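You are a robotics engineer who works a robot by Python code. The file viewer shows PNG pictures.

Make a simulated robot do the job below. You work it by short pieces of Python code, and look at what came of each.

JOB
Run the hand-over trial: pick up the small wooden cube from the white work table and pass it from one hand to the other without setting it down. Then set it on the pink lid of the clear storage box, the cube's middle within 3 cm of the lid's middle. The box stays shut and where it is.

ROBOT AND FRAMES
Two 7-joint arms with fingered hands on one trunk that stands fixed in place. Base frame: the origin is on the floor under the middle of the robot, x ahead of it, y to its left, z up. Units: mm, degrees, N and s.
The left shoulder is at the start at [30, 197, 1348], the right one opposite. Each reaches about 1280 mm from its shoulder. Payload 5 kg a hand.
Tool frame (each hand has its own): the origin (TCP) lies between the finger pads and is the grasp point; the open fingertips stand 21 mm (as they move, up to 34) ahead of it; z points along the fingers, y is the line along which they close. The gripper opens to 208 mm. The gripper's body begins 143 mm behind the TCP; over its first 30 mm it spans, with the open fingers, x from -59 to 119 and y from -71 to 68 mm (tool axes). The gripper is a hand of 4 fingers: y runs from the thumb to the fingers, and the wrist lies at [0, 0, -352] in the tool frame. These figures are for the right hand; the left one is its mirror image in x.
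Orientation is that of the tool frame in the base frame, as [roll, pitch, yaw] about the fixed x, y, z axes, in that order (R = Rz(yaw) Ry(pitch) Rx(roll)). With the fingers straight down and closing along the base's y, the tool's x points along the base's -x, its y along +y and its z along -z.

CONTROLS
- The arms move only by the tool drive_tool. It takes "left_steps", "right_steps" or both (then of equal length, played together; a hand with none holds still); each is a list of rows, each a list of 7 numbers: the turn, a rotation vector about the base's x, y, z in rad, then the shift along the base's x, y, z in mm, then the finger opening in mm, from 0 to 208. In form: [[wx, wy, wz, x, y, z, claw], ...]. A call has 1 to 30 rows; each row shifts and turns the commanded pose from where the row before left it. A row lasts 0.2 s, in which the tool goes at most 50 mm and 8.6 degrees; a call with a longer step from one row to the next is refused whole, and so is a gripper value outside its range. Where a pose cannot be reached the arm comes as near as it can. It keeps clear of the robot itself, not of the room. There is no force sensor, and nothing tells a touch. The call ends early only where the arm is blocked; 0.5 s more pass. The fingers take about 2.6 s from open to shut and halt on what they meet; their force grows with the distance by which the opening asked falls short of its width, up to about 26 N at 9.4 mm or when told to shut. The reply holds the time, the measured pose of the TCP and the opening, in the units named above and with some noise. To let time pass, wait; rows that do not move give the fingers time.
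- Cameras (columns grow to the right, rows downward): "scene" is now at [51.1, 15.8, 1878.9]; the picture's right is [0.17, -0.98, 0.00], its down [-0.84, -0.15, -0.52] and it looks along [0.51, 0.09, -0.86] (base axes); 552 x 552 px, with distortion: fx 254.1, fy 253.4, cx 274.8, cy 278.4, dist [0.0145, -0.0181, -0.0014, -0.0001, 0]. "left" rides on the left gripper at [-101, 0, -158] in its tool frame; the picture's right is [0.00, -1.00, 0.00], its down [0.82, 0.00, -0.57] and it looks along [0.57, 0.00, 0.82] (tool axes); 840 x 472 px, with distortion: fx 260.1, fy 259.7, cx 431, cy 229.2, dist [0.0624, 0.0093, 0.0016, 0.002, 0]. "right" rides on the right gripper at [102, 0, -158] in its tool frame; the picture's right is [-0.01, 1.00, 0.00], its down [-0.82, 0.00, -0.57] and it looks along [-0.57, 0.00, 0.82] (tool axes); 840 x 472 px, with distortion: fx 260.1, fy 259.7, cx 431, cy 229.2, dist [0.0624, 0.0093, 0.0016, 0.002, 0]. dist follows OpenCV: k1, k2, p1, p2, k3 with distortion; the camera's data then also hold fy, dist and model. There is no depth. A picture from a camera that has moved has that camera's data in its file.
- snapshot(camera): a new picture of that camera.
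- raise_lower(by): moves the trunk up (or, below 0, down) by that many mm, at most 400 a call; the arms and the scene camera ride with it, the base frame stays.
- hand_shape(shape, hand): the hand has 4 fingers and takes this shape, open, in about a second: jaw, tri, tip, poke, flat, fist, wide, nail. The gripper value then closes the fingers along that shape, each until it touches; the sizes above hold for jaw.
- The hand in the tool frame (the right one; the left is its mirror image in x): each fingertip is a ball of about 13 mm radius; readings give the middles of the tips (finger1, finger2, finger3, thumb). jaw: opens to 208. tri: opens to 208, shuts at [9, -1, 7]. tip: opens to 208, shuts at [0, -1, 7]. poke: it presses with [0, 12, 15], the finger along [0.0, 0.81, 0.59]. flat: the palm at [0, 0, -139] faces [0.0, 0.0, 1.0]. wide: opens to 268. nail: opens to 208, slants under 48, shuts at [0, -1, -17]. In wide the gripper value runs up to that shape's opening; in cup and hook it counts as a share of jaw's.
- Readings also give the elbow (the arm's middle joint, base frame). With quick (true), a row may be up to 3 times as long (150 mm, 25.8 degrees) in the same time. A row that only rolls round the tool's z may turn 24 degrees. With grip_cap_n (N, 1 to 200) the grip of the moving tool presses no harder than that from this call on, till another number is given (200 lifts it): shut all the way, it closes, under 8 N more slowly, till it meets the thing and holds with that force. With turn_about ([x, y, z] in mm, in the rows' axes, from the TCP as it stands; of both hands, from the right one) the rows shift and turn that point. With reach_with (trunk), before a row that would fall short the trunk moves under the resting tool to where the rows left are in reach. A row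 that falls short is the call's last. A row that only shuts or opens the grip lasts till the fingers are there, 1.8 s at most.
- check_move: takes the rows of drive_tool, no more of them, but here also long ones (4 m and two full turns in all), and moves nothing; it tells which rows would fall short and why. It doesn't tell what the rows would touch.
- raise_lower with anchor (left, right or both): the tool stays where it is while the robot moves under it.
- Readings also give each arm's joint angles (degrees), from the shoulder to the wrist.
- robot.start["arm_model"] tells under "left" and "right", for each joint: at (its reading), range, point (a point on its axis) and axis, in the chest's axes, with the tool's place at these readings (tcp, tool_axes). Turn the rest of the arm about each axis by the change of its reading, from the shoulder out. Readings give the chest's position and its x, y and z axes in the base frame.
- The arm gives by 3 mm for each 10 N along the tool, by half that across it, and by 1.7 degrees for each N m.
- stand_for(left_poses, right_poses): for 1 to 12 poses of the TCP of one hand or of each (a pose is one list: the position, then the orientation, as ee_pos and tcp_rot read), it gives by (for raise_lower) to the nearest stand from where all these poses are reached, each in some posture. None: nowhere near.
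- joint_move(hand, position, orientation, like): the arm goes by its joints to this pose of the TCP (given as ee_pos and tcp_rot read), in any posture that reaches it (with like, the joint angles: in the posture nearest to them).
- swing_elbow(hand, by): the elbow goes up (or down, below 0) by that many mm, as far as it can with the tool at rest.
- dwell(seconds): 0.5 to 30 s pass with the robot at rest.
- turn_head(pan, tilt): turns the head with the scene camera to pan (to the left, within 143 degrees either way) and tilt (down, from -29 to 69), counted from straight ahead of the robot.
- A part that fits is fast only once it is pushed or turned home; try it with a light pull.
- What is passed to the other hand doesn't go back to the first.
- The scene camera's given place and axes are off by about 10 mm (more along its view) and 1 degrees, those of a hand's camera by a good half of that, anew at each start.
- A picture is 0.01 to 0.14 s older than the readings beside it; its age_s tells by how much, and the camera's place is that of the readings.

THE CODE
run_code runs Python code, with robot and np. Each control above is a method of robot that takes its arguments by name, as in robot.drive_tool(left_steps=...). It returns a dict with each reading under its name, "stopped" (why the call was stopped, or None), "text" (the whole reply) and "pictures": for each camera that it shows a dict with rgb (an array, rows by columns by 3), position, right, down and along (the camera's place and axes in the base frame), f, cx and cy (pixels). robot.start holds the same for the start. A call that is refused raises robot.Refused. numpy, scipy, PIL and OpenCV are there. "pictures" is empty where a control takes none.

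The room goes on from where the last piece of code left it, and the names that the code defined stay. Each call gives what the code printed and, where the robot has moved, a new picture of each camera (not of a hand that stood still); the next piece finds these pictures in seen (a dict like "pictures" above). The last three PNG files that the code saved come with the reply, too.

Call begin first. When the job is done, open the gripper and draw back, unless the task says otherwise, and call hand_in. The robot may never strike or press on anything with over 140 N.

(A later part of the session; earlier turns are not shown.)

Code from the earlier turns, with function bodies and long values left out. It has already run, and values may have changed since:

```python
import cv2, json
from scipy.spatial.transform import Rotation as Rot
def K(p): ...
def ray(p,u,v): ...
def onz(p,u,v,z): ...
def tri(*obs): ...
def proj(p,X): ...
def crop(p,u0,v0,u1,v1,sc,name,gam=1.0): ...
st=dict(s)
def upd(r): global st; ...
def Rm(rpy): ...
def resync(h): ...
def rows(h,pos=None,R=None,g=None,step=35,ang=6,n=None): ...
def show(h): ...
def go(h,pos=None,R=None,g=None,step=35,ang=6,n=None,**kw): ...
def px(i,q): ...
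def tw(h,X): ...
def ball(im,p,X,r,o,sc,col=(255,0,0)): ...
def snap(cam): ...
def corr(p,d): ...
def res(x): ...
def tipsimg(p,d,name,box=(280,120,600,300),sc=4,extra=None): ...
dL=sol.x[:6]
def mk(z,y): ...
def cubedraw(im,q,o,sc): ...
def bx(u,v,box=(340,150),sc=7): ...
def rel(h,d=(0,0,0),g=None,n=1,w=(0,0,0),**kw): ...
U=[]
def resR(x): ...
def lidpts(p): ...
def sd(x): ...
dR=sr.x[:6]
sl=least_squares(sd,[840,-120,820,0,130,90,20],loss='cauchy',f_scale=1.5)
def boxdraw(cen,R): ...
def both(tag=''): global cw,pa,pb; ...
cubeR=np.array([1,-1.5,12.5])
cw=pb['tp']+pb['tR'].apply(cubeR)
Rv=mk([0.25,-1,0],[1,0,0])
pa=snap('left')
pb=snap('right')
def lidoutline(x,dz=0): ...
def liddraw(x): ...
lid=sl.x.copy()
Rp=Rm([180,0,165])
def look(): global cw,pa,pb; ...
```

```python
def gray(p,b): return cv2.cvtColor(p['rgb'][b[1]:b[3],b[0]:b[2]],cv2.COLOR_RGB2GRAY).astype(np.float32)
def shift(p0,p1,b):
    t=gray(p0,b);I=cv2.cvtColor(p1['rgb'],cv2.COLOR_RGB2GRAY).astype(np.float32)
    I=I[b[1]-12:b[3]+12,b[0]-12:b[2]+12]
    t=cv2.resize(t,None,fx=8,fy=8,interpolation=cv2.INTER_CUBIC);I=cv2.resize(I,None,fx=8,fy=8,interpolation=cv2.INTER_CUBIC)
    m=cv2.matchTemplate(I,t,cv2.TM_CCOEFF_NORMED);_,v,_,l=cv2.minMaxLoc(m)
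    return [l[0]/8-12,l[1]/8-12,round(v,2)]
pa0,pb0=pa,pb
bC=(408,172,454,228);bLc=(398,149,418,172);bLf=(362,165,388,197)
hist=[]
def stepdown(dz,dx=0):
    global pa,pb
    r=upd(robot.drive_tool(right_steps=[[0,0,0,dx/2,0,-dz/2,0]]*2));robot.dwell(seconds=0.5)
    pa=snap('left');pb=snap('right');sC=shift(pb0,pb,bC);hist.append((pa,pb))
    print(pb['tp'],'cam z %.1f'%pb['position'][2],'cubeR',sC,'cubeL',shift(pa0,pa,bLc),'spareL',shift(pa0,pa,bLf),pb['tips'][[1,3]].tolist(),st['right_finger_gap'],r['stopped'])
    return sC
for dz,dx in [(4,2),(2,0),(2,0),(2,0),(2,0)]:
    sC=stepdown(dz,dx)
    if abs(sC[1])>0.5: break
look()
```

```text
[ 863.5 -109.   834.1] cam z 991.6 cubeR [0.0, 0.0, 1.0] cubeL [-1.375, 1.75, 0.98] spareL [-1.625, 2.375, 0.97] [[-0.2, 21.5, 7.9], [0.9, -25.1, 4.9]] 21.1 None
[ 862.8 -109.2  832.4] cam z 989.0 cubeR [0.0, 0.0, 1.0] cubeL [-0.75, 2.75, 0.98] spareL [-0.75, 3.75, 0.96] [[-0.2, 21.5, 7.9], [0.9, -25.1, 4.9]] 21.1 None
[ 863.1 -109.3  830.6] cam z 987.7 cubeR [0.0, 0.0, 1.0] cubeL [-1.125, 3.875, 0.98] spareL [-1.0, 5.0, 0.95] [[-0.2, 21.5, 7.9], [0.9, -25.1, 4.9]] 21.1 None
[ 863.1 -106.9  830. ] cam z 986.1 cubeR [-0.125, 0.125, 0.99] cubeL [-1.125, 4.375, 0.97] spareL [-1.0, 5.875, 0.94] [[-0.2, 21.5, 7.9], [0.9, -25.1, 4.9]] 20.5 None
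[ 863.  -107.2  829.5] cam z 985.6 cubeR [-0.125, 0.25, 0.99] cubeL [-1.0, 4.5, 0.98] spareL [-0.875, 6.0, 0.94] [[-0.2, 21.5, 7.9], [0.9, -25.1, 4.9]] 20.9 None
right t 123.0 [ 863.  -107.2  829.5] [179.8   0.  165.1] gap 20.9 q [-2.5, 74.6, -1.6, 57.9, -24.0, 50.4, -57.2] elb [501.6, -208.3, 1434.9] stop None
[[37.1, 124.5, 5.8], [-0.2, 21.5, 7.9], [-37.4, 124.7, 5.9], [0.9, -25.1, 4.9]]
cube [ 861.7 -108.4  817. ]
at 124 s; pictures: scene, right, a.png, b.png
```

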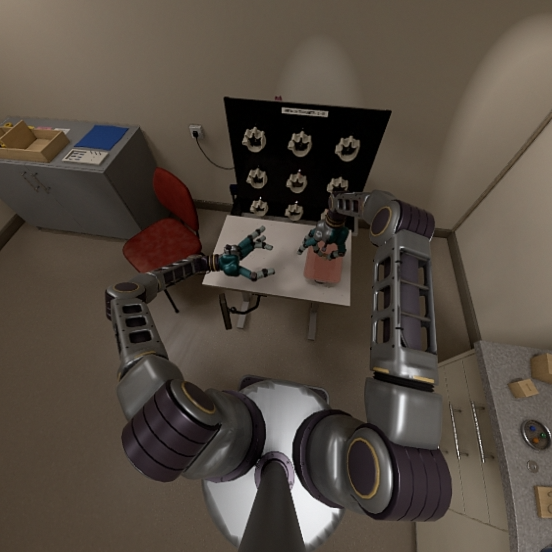

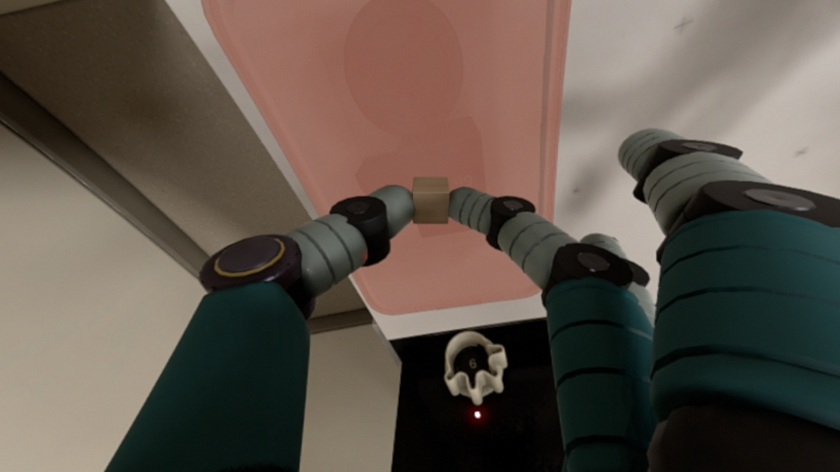

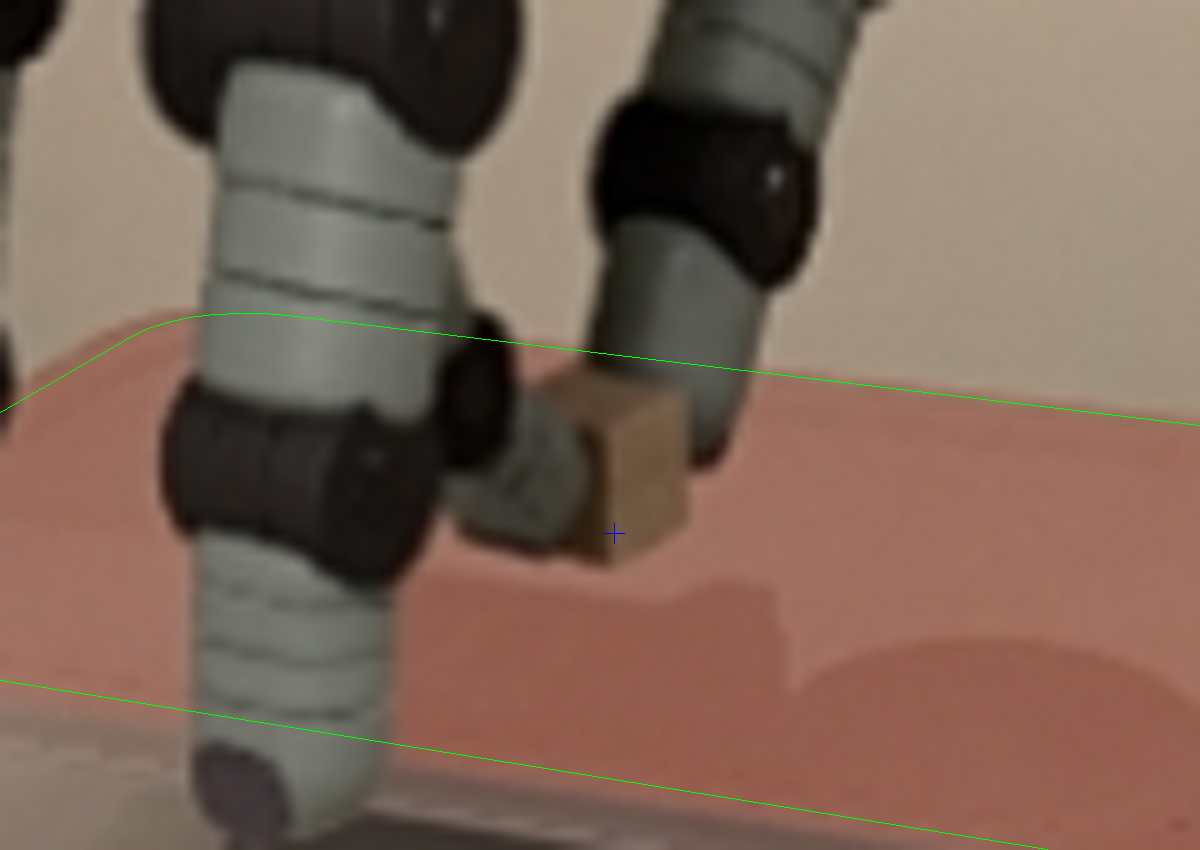

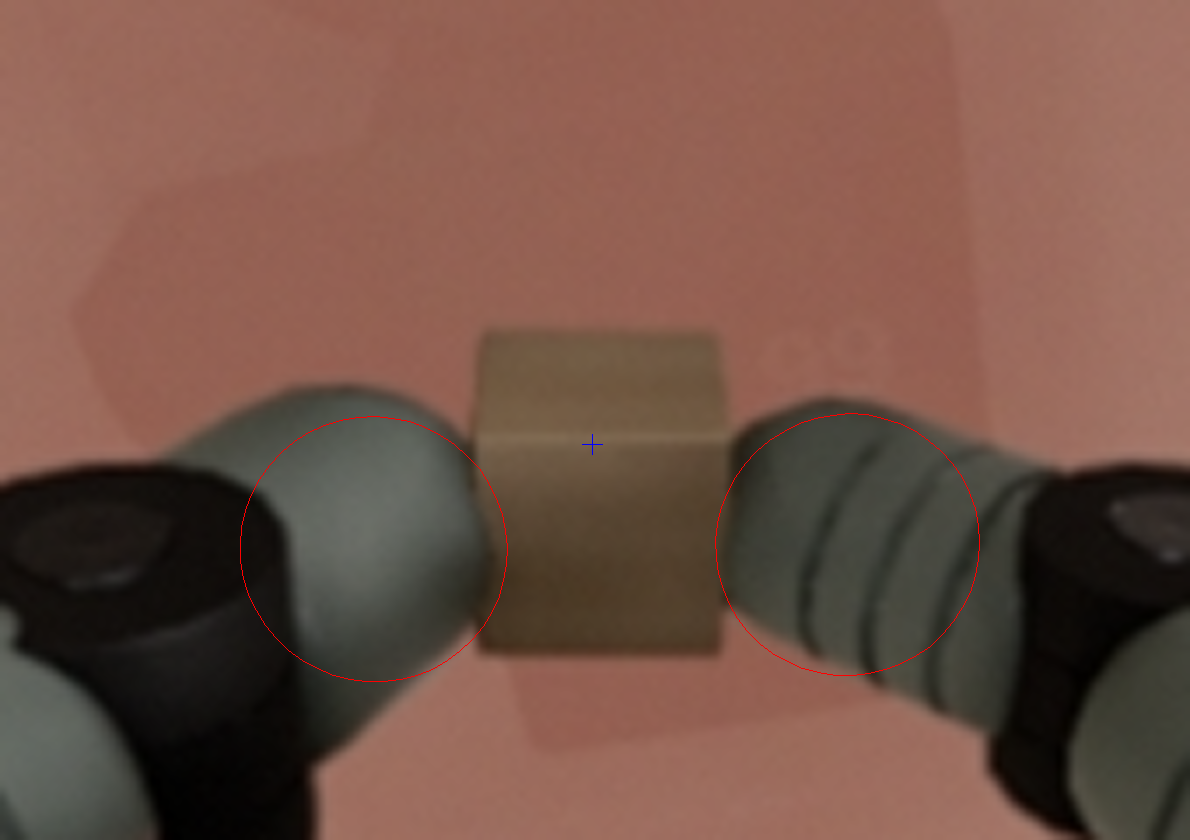

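```python
rel('right',(0,0,1.5),g=0,n=2)
rel('right',g=100,n=1)
robot.dwell(seconds=1)
rel('right',(0,0,40),n=5)
rel('right',(0,0,90),n=5)
look()
```

```text
right t 124.7 [ 863.4 -108.4  828. ] [179.8   0.  165.1] gap 22.3 q [-2.5, 74.6, -1.6, 58.0, -24.0, 50.3, -57.1] elb [501.6, -208.3, 1434.9] stop None
  tips [[37.1, 124.5, 5.8], [-0.1, 21.0, 7.9], [-37.4, 124.7, 5.9], [0.1, -26.8, 5.1]]
right t 126.5 [ 864.2 -109.1  827.3] [179.9  -0.1 165.1] gap 99.2 q [-2.5, 74.7, -1.7, 57.9, -24.0, 50.4, -57.1] elb [505.5, -205.7, 1435.2] stop None
  tips [[37.0, 163.1, -19.2], [0.1, 62.4, 8.2], [-36.6, 163.5, -18.7], [0.8, -65.4, 6.8]]
right t 129.0 [ 863.2 -108.2  868.1] [179.9   0.  165.1] gap 99.6 q [-3.4, 71.1, -1.4, 60.0, -23.8, 52.0, -56.9] elb [495.3, -211.6, 1467.5] stop None
  tips [[36.4, 163.7, -19.8], [0.1, 62.4, 8.2], [-36.8, 163.9, -19.5], [0.8, -65.4, 6.8]]
right t 130.6 [ 861.6 -108.7  957.5] [179.9   0.  165.1] gap 99.3 q [-5.2, 64.1, -0.7, 62.7, -23.2, 56.8, -56.8] elb [481.5, -214.5, 1518.0] stop None
  tips [[36.4, 163.7, -19.8], [0.1, 62.4, 8.2], [-36.8, 163.9, -19.5], [0.8, -65.4, 6.8]]
right t 130.6 [ 861.6 -108.7  957.5] [179.9   0.  165.1] gap 99.3 q [-5.2, 64.1, -0.7, 62.7, -23.2, 56.8, -56.8] elb [481.5, -214.5, 1518.0] stop None
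[[36.4, 163.7, -19.8], [0.1, 62.4, 8.2], [-36.8, 163.9, -19.5], [0.8, -65.4, 6.8]]
cube [ 860.3 -109.9  945. ]
at 131 s; pictures: scene, right, a.png, b.png
```

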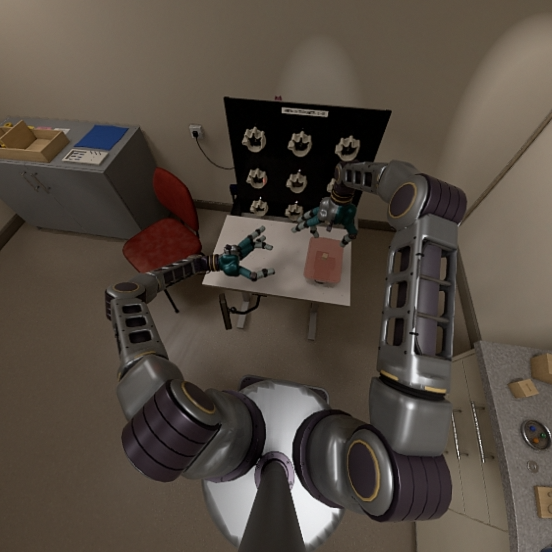

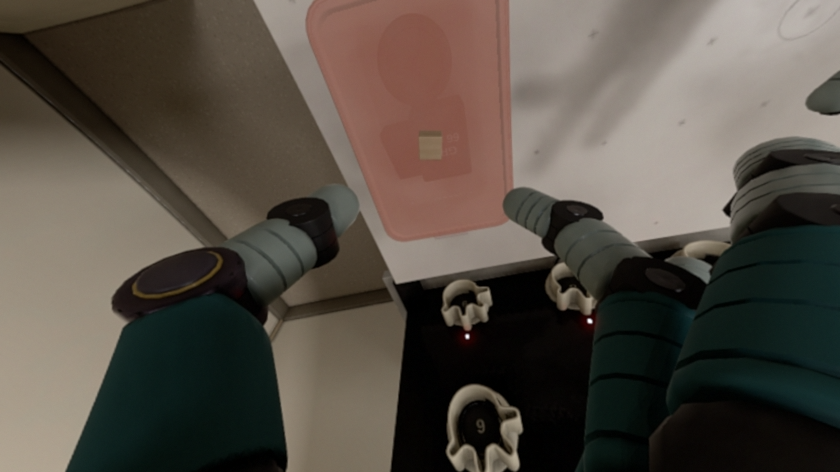

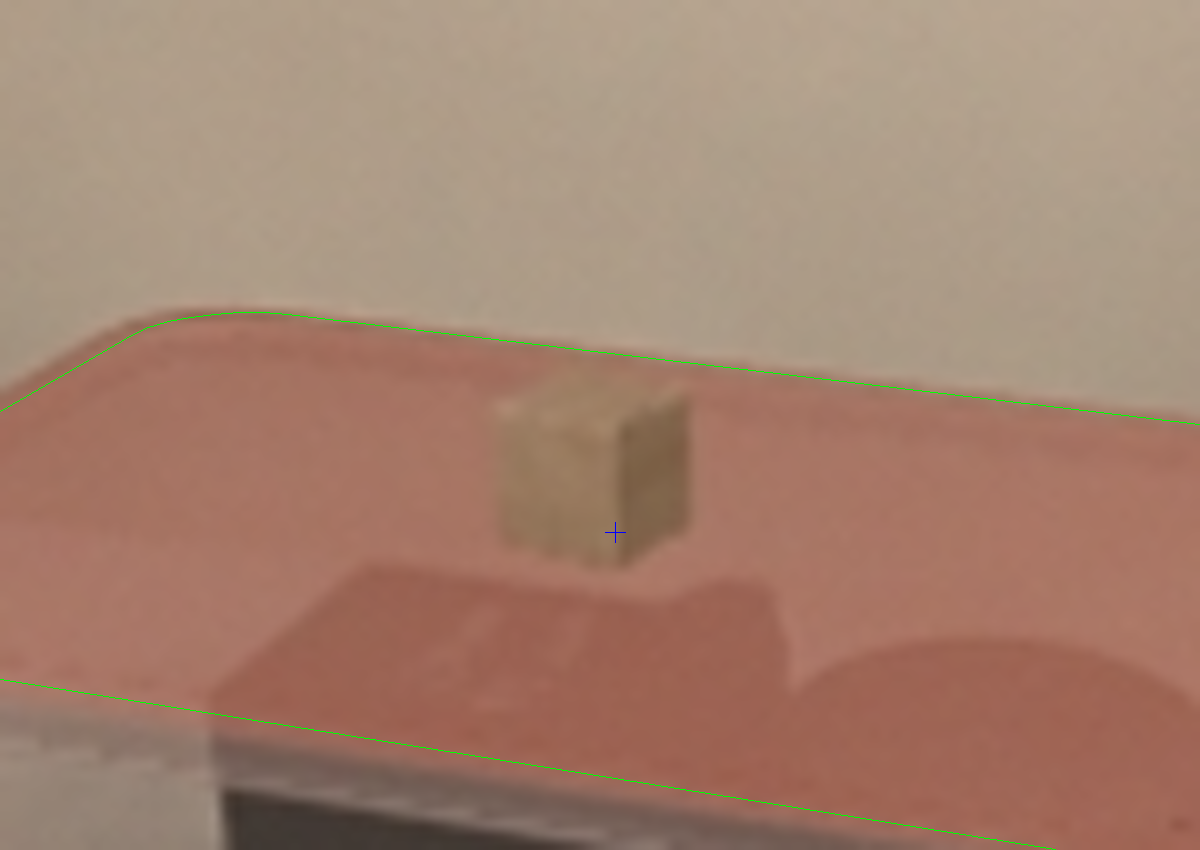

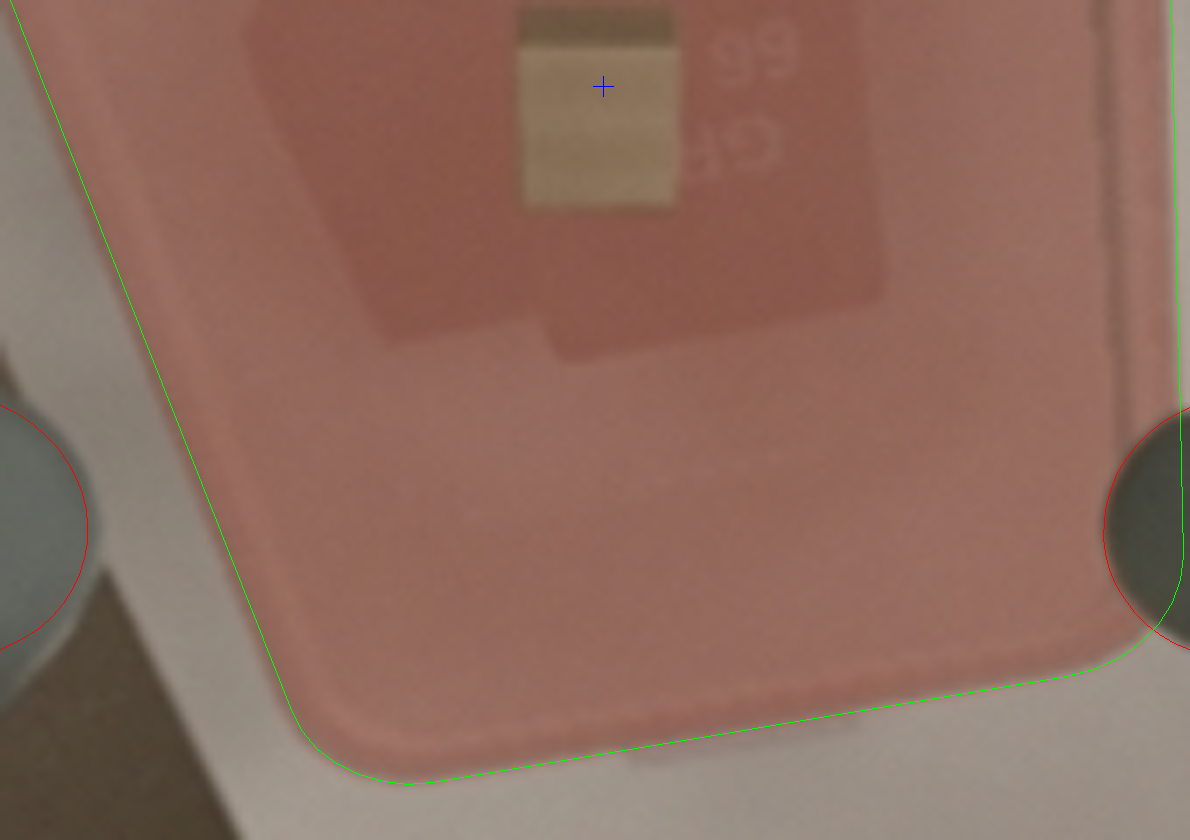

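```python
top=tri((corr(pb,dR),*bx(600,127,box=(345,130))),(corr(pa,dL),*(proj(corr(pa,dL),[862,-110,815])[0].astype(int)-[60,45]+np.array([594,396])/10-0.5)))
print('cube top',top,'offset from lid middle',top[0][:2]-lid[:2])
go('left',[720,260,1050],None,g=150,step=25)
go('right',[740,-150,1040],Rm([180,0,177]),g=150,step=25)
robot.dwell(seconds=2)
pb=snap('right');tipsimg(pb,dR,'b.png',box=(370,90,570,310),sc=5,extra=liddraw(lid))
print(onz(corr(pb,dR),*proj(corr(pb,dR),top[0])[0],top[0][2]),proj(corr(pb,dR),top[0]))
```

```text
cube top (array([ 862.3, -110.5,  825.6]), [2.0, 2.0]) offset from lid middle [0.8 0.4]
left t 133.4 [ 721.   260.  1050.2] [-104.9   89.6  179.3] gap 146.8 q [65.4, 75.5, 48.7, 75.7, 17.9, 70.4, -35.1] elb [256.8, 617.6, 1293.7] stop None
right t 135.5 [ 740.5 -148.9 1040.1] [-179.7    0.3  176.8] gap 145.5 q [-4.7, 44.2, 0.4, 91.1, -27.4, 49.3, -63.0] elb [392.1, -276.4, 1651.5] stop None
[ 862.3 -110.5  825.6] [[461.3 206.1]]
at 137 s; pictures: scene, right, left, b.png
```

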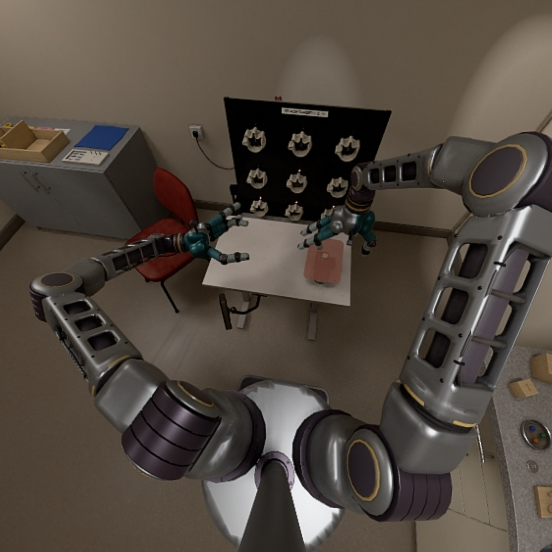

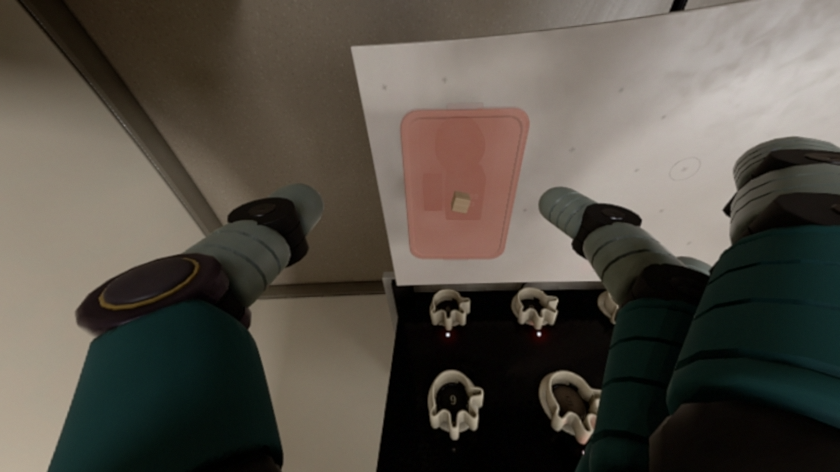

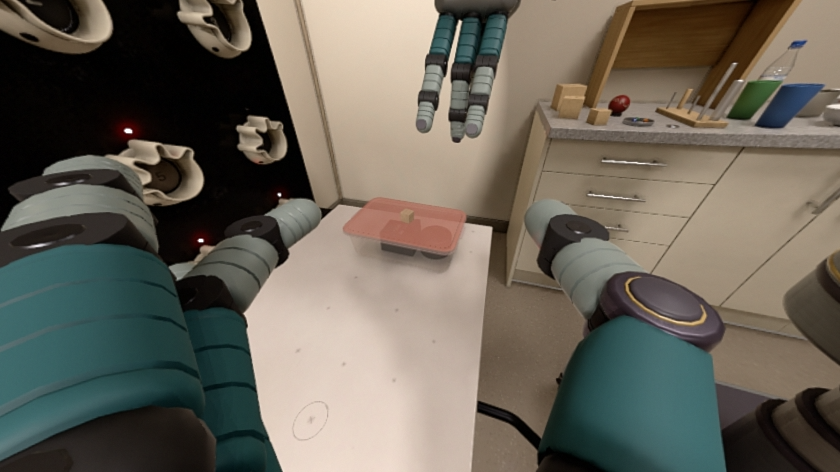

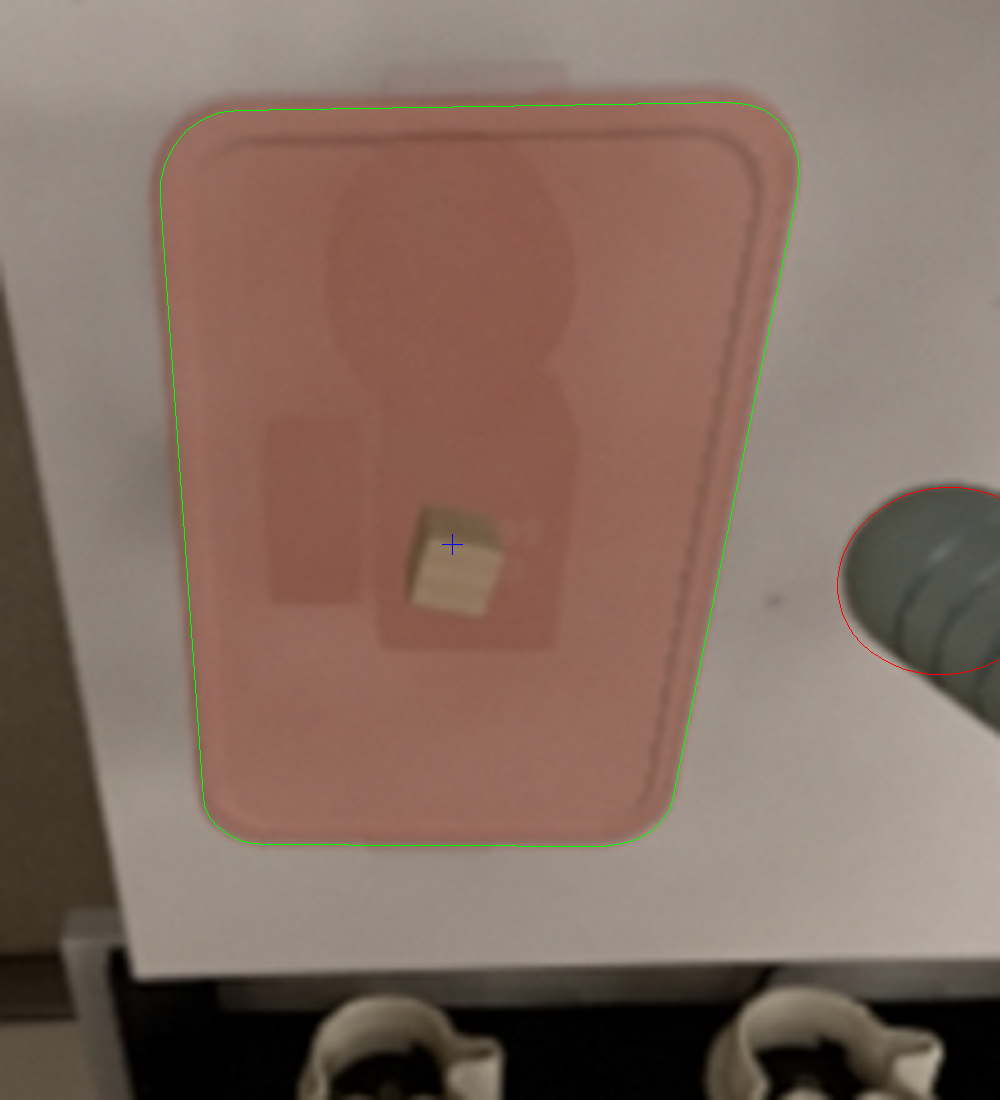

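Request:
hand_in()

```text
Handed in.
```

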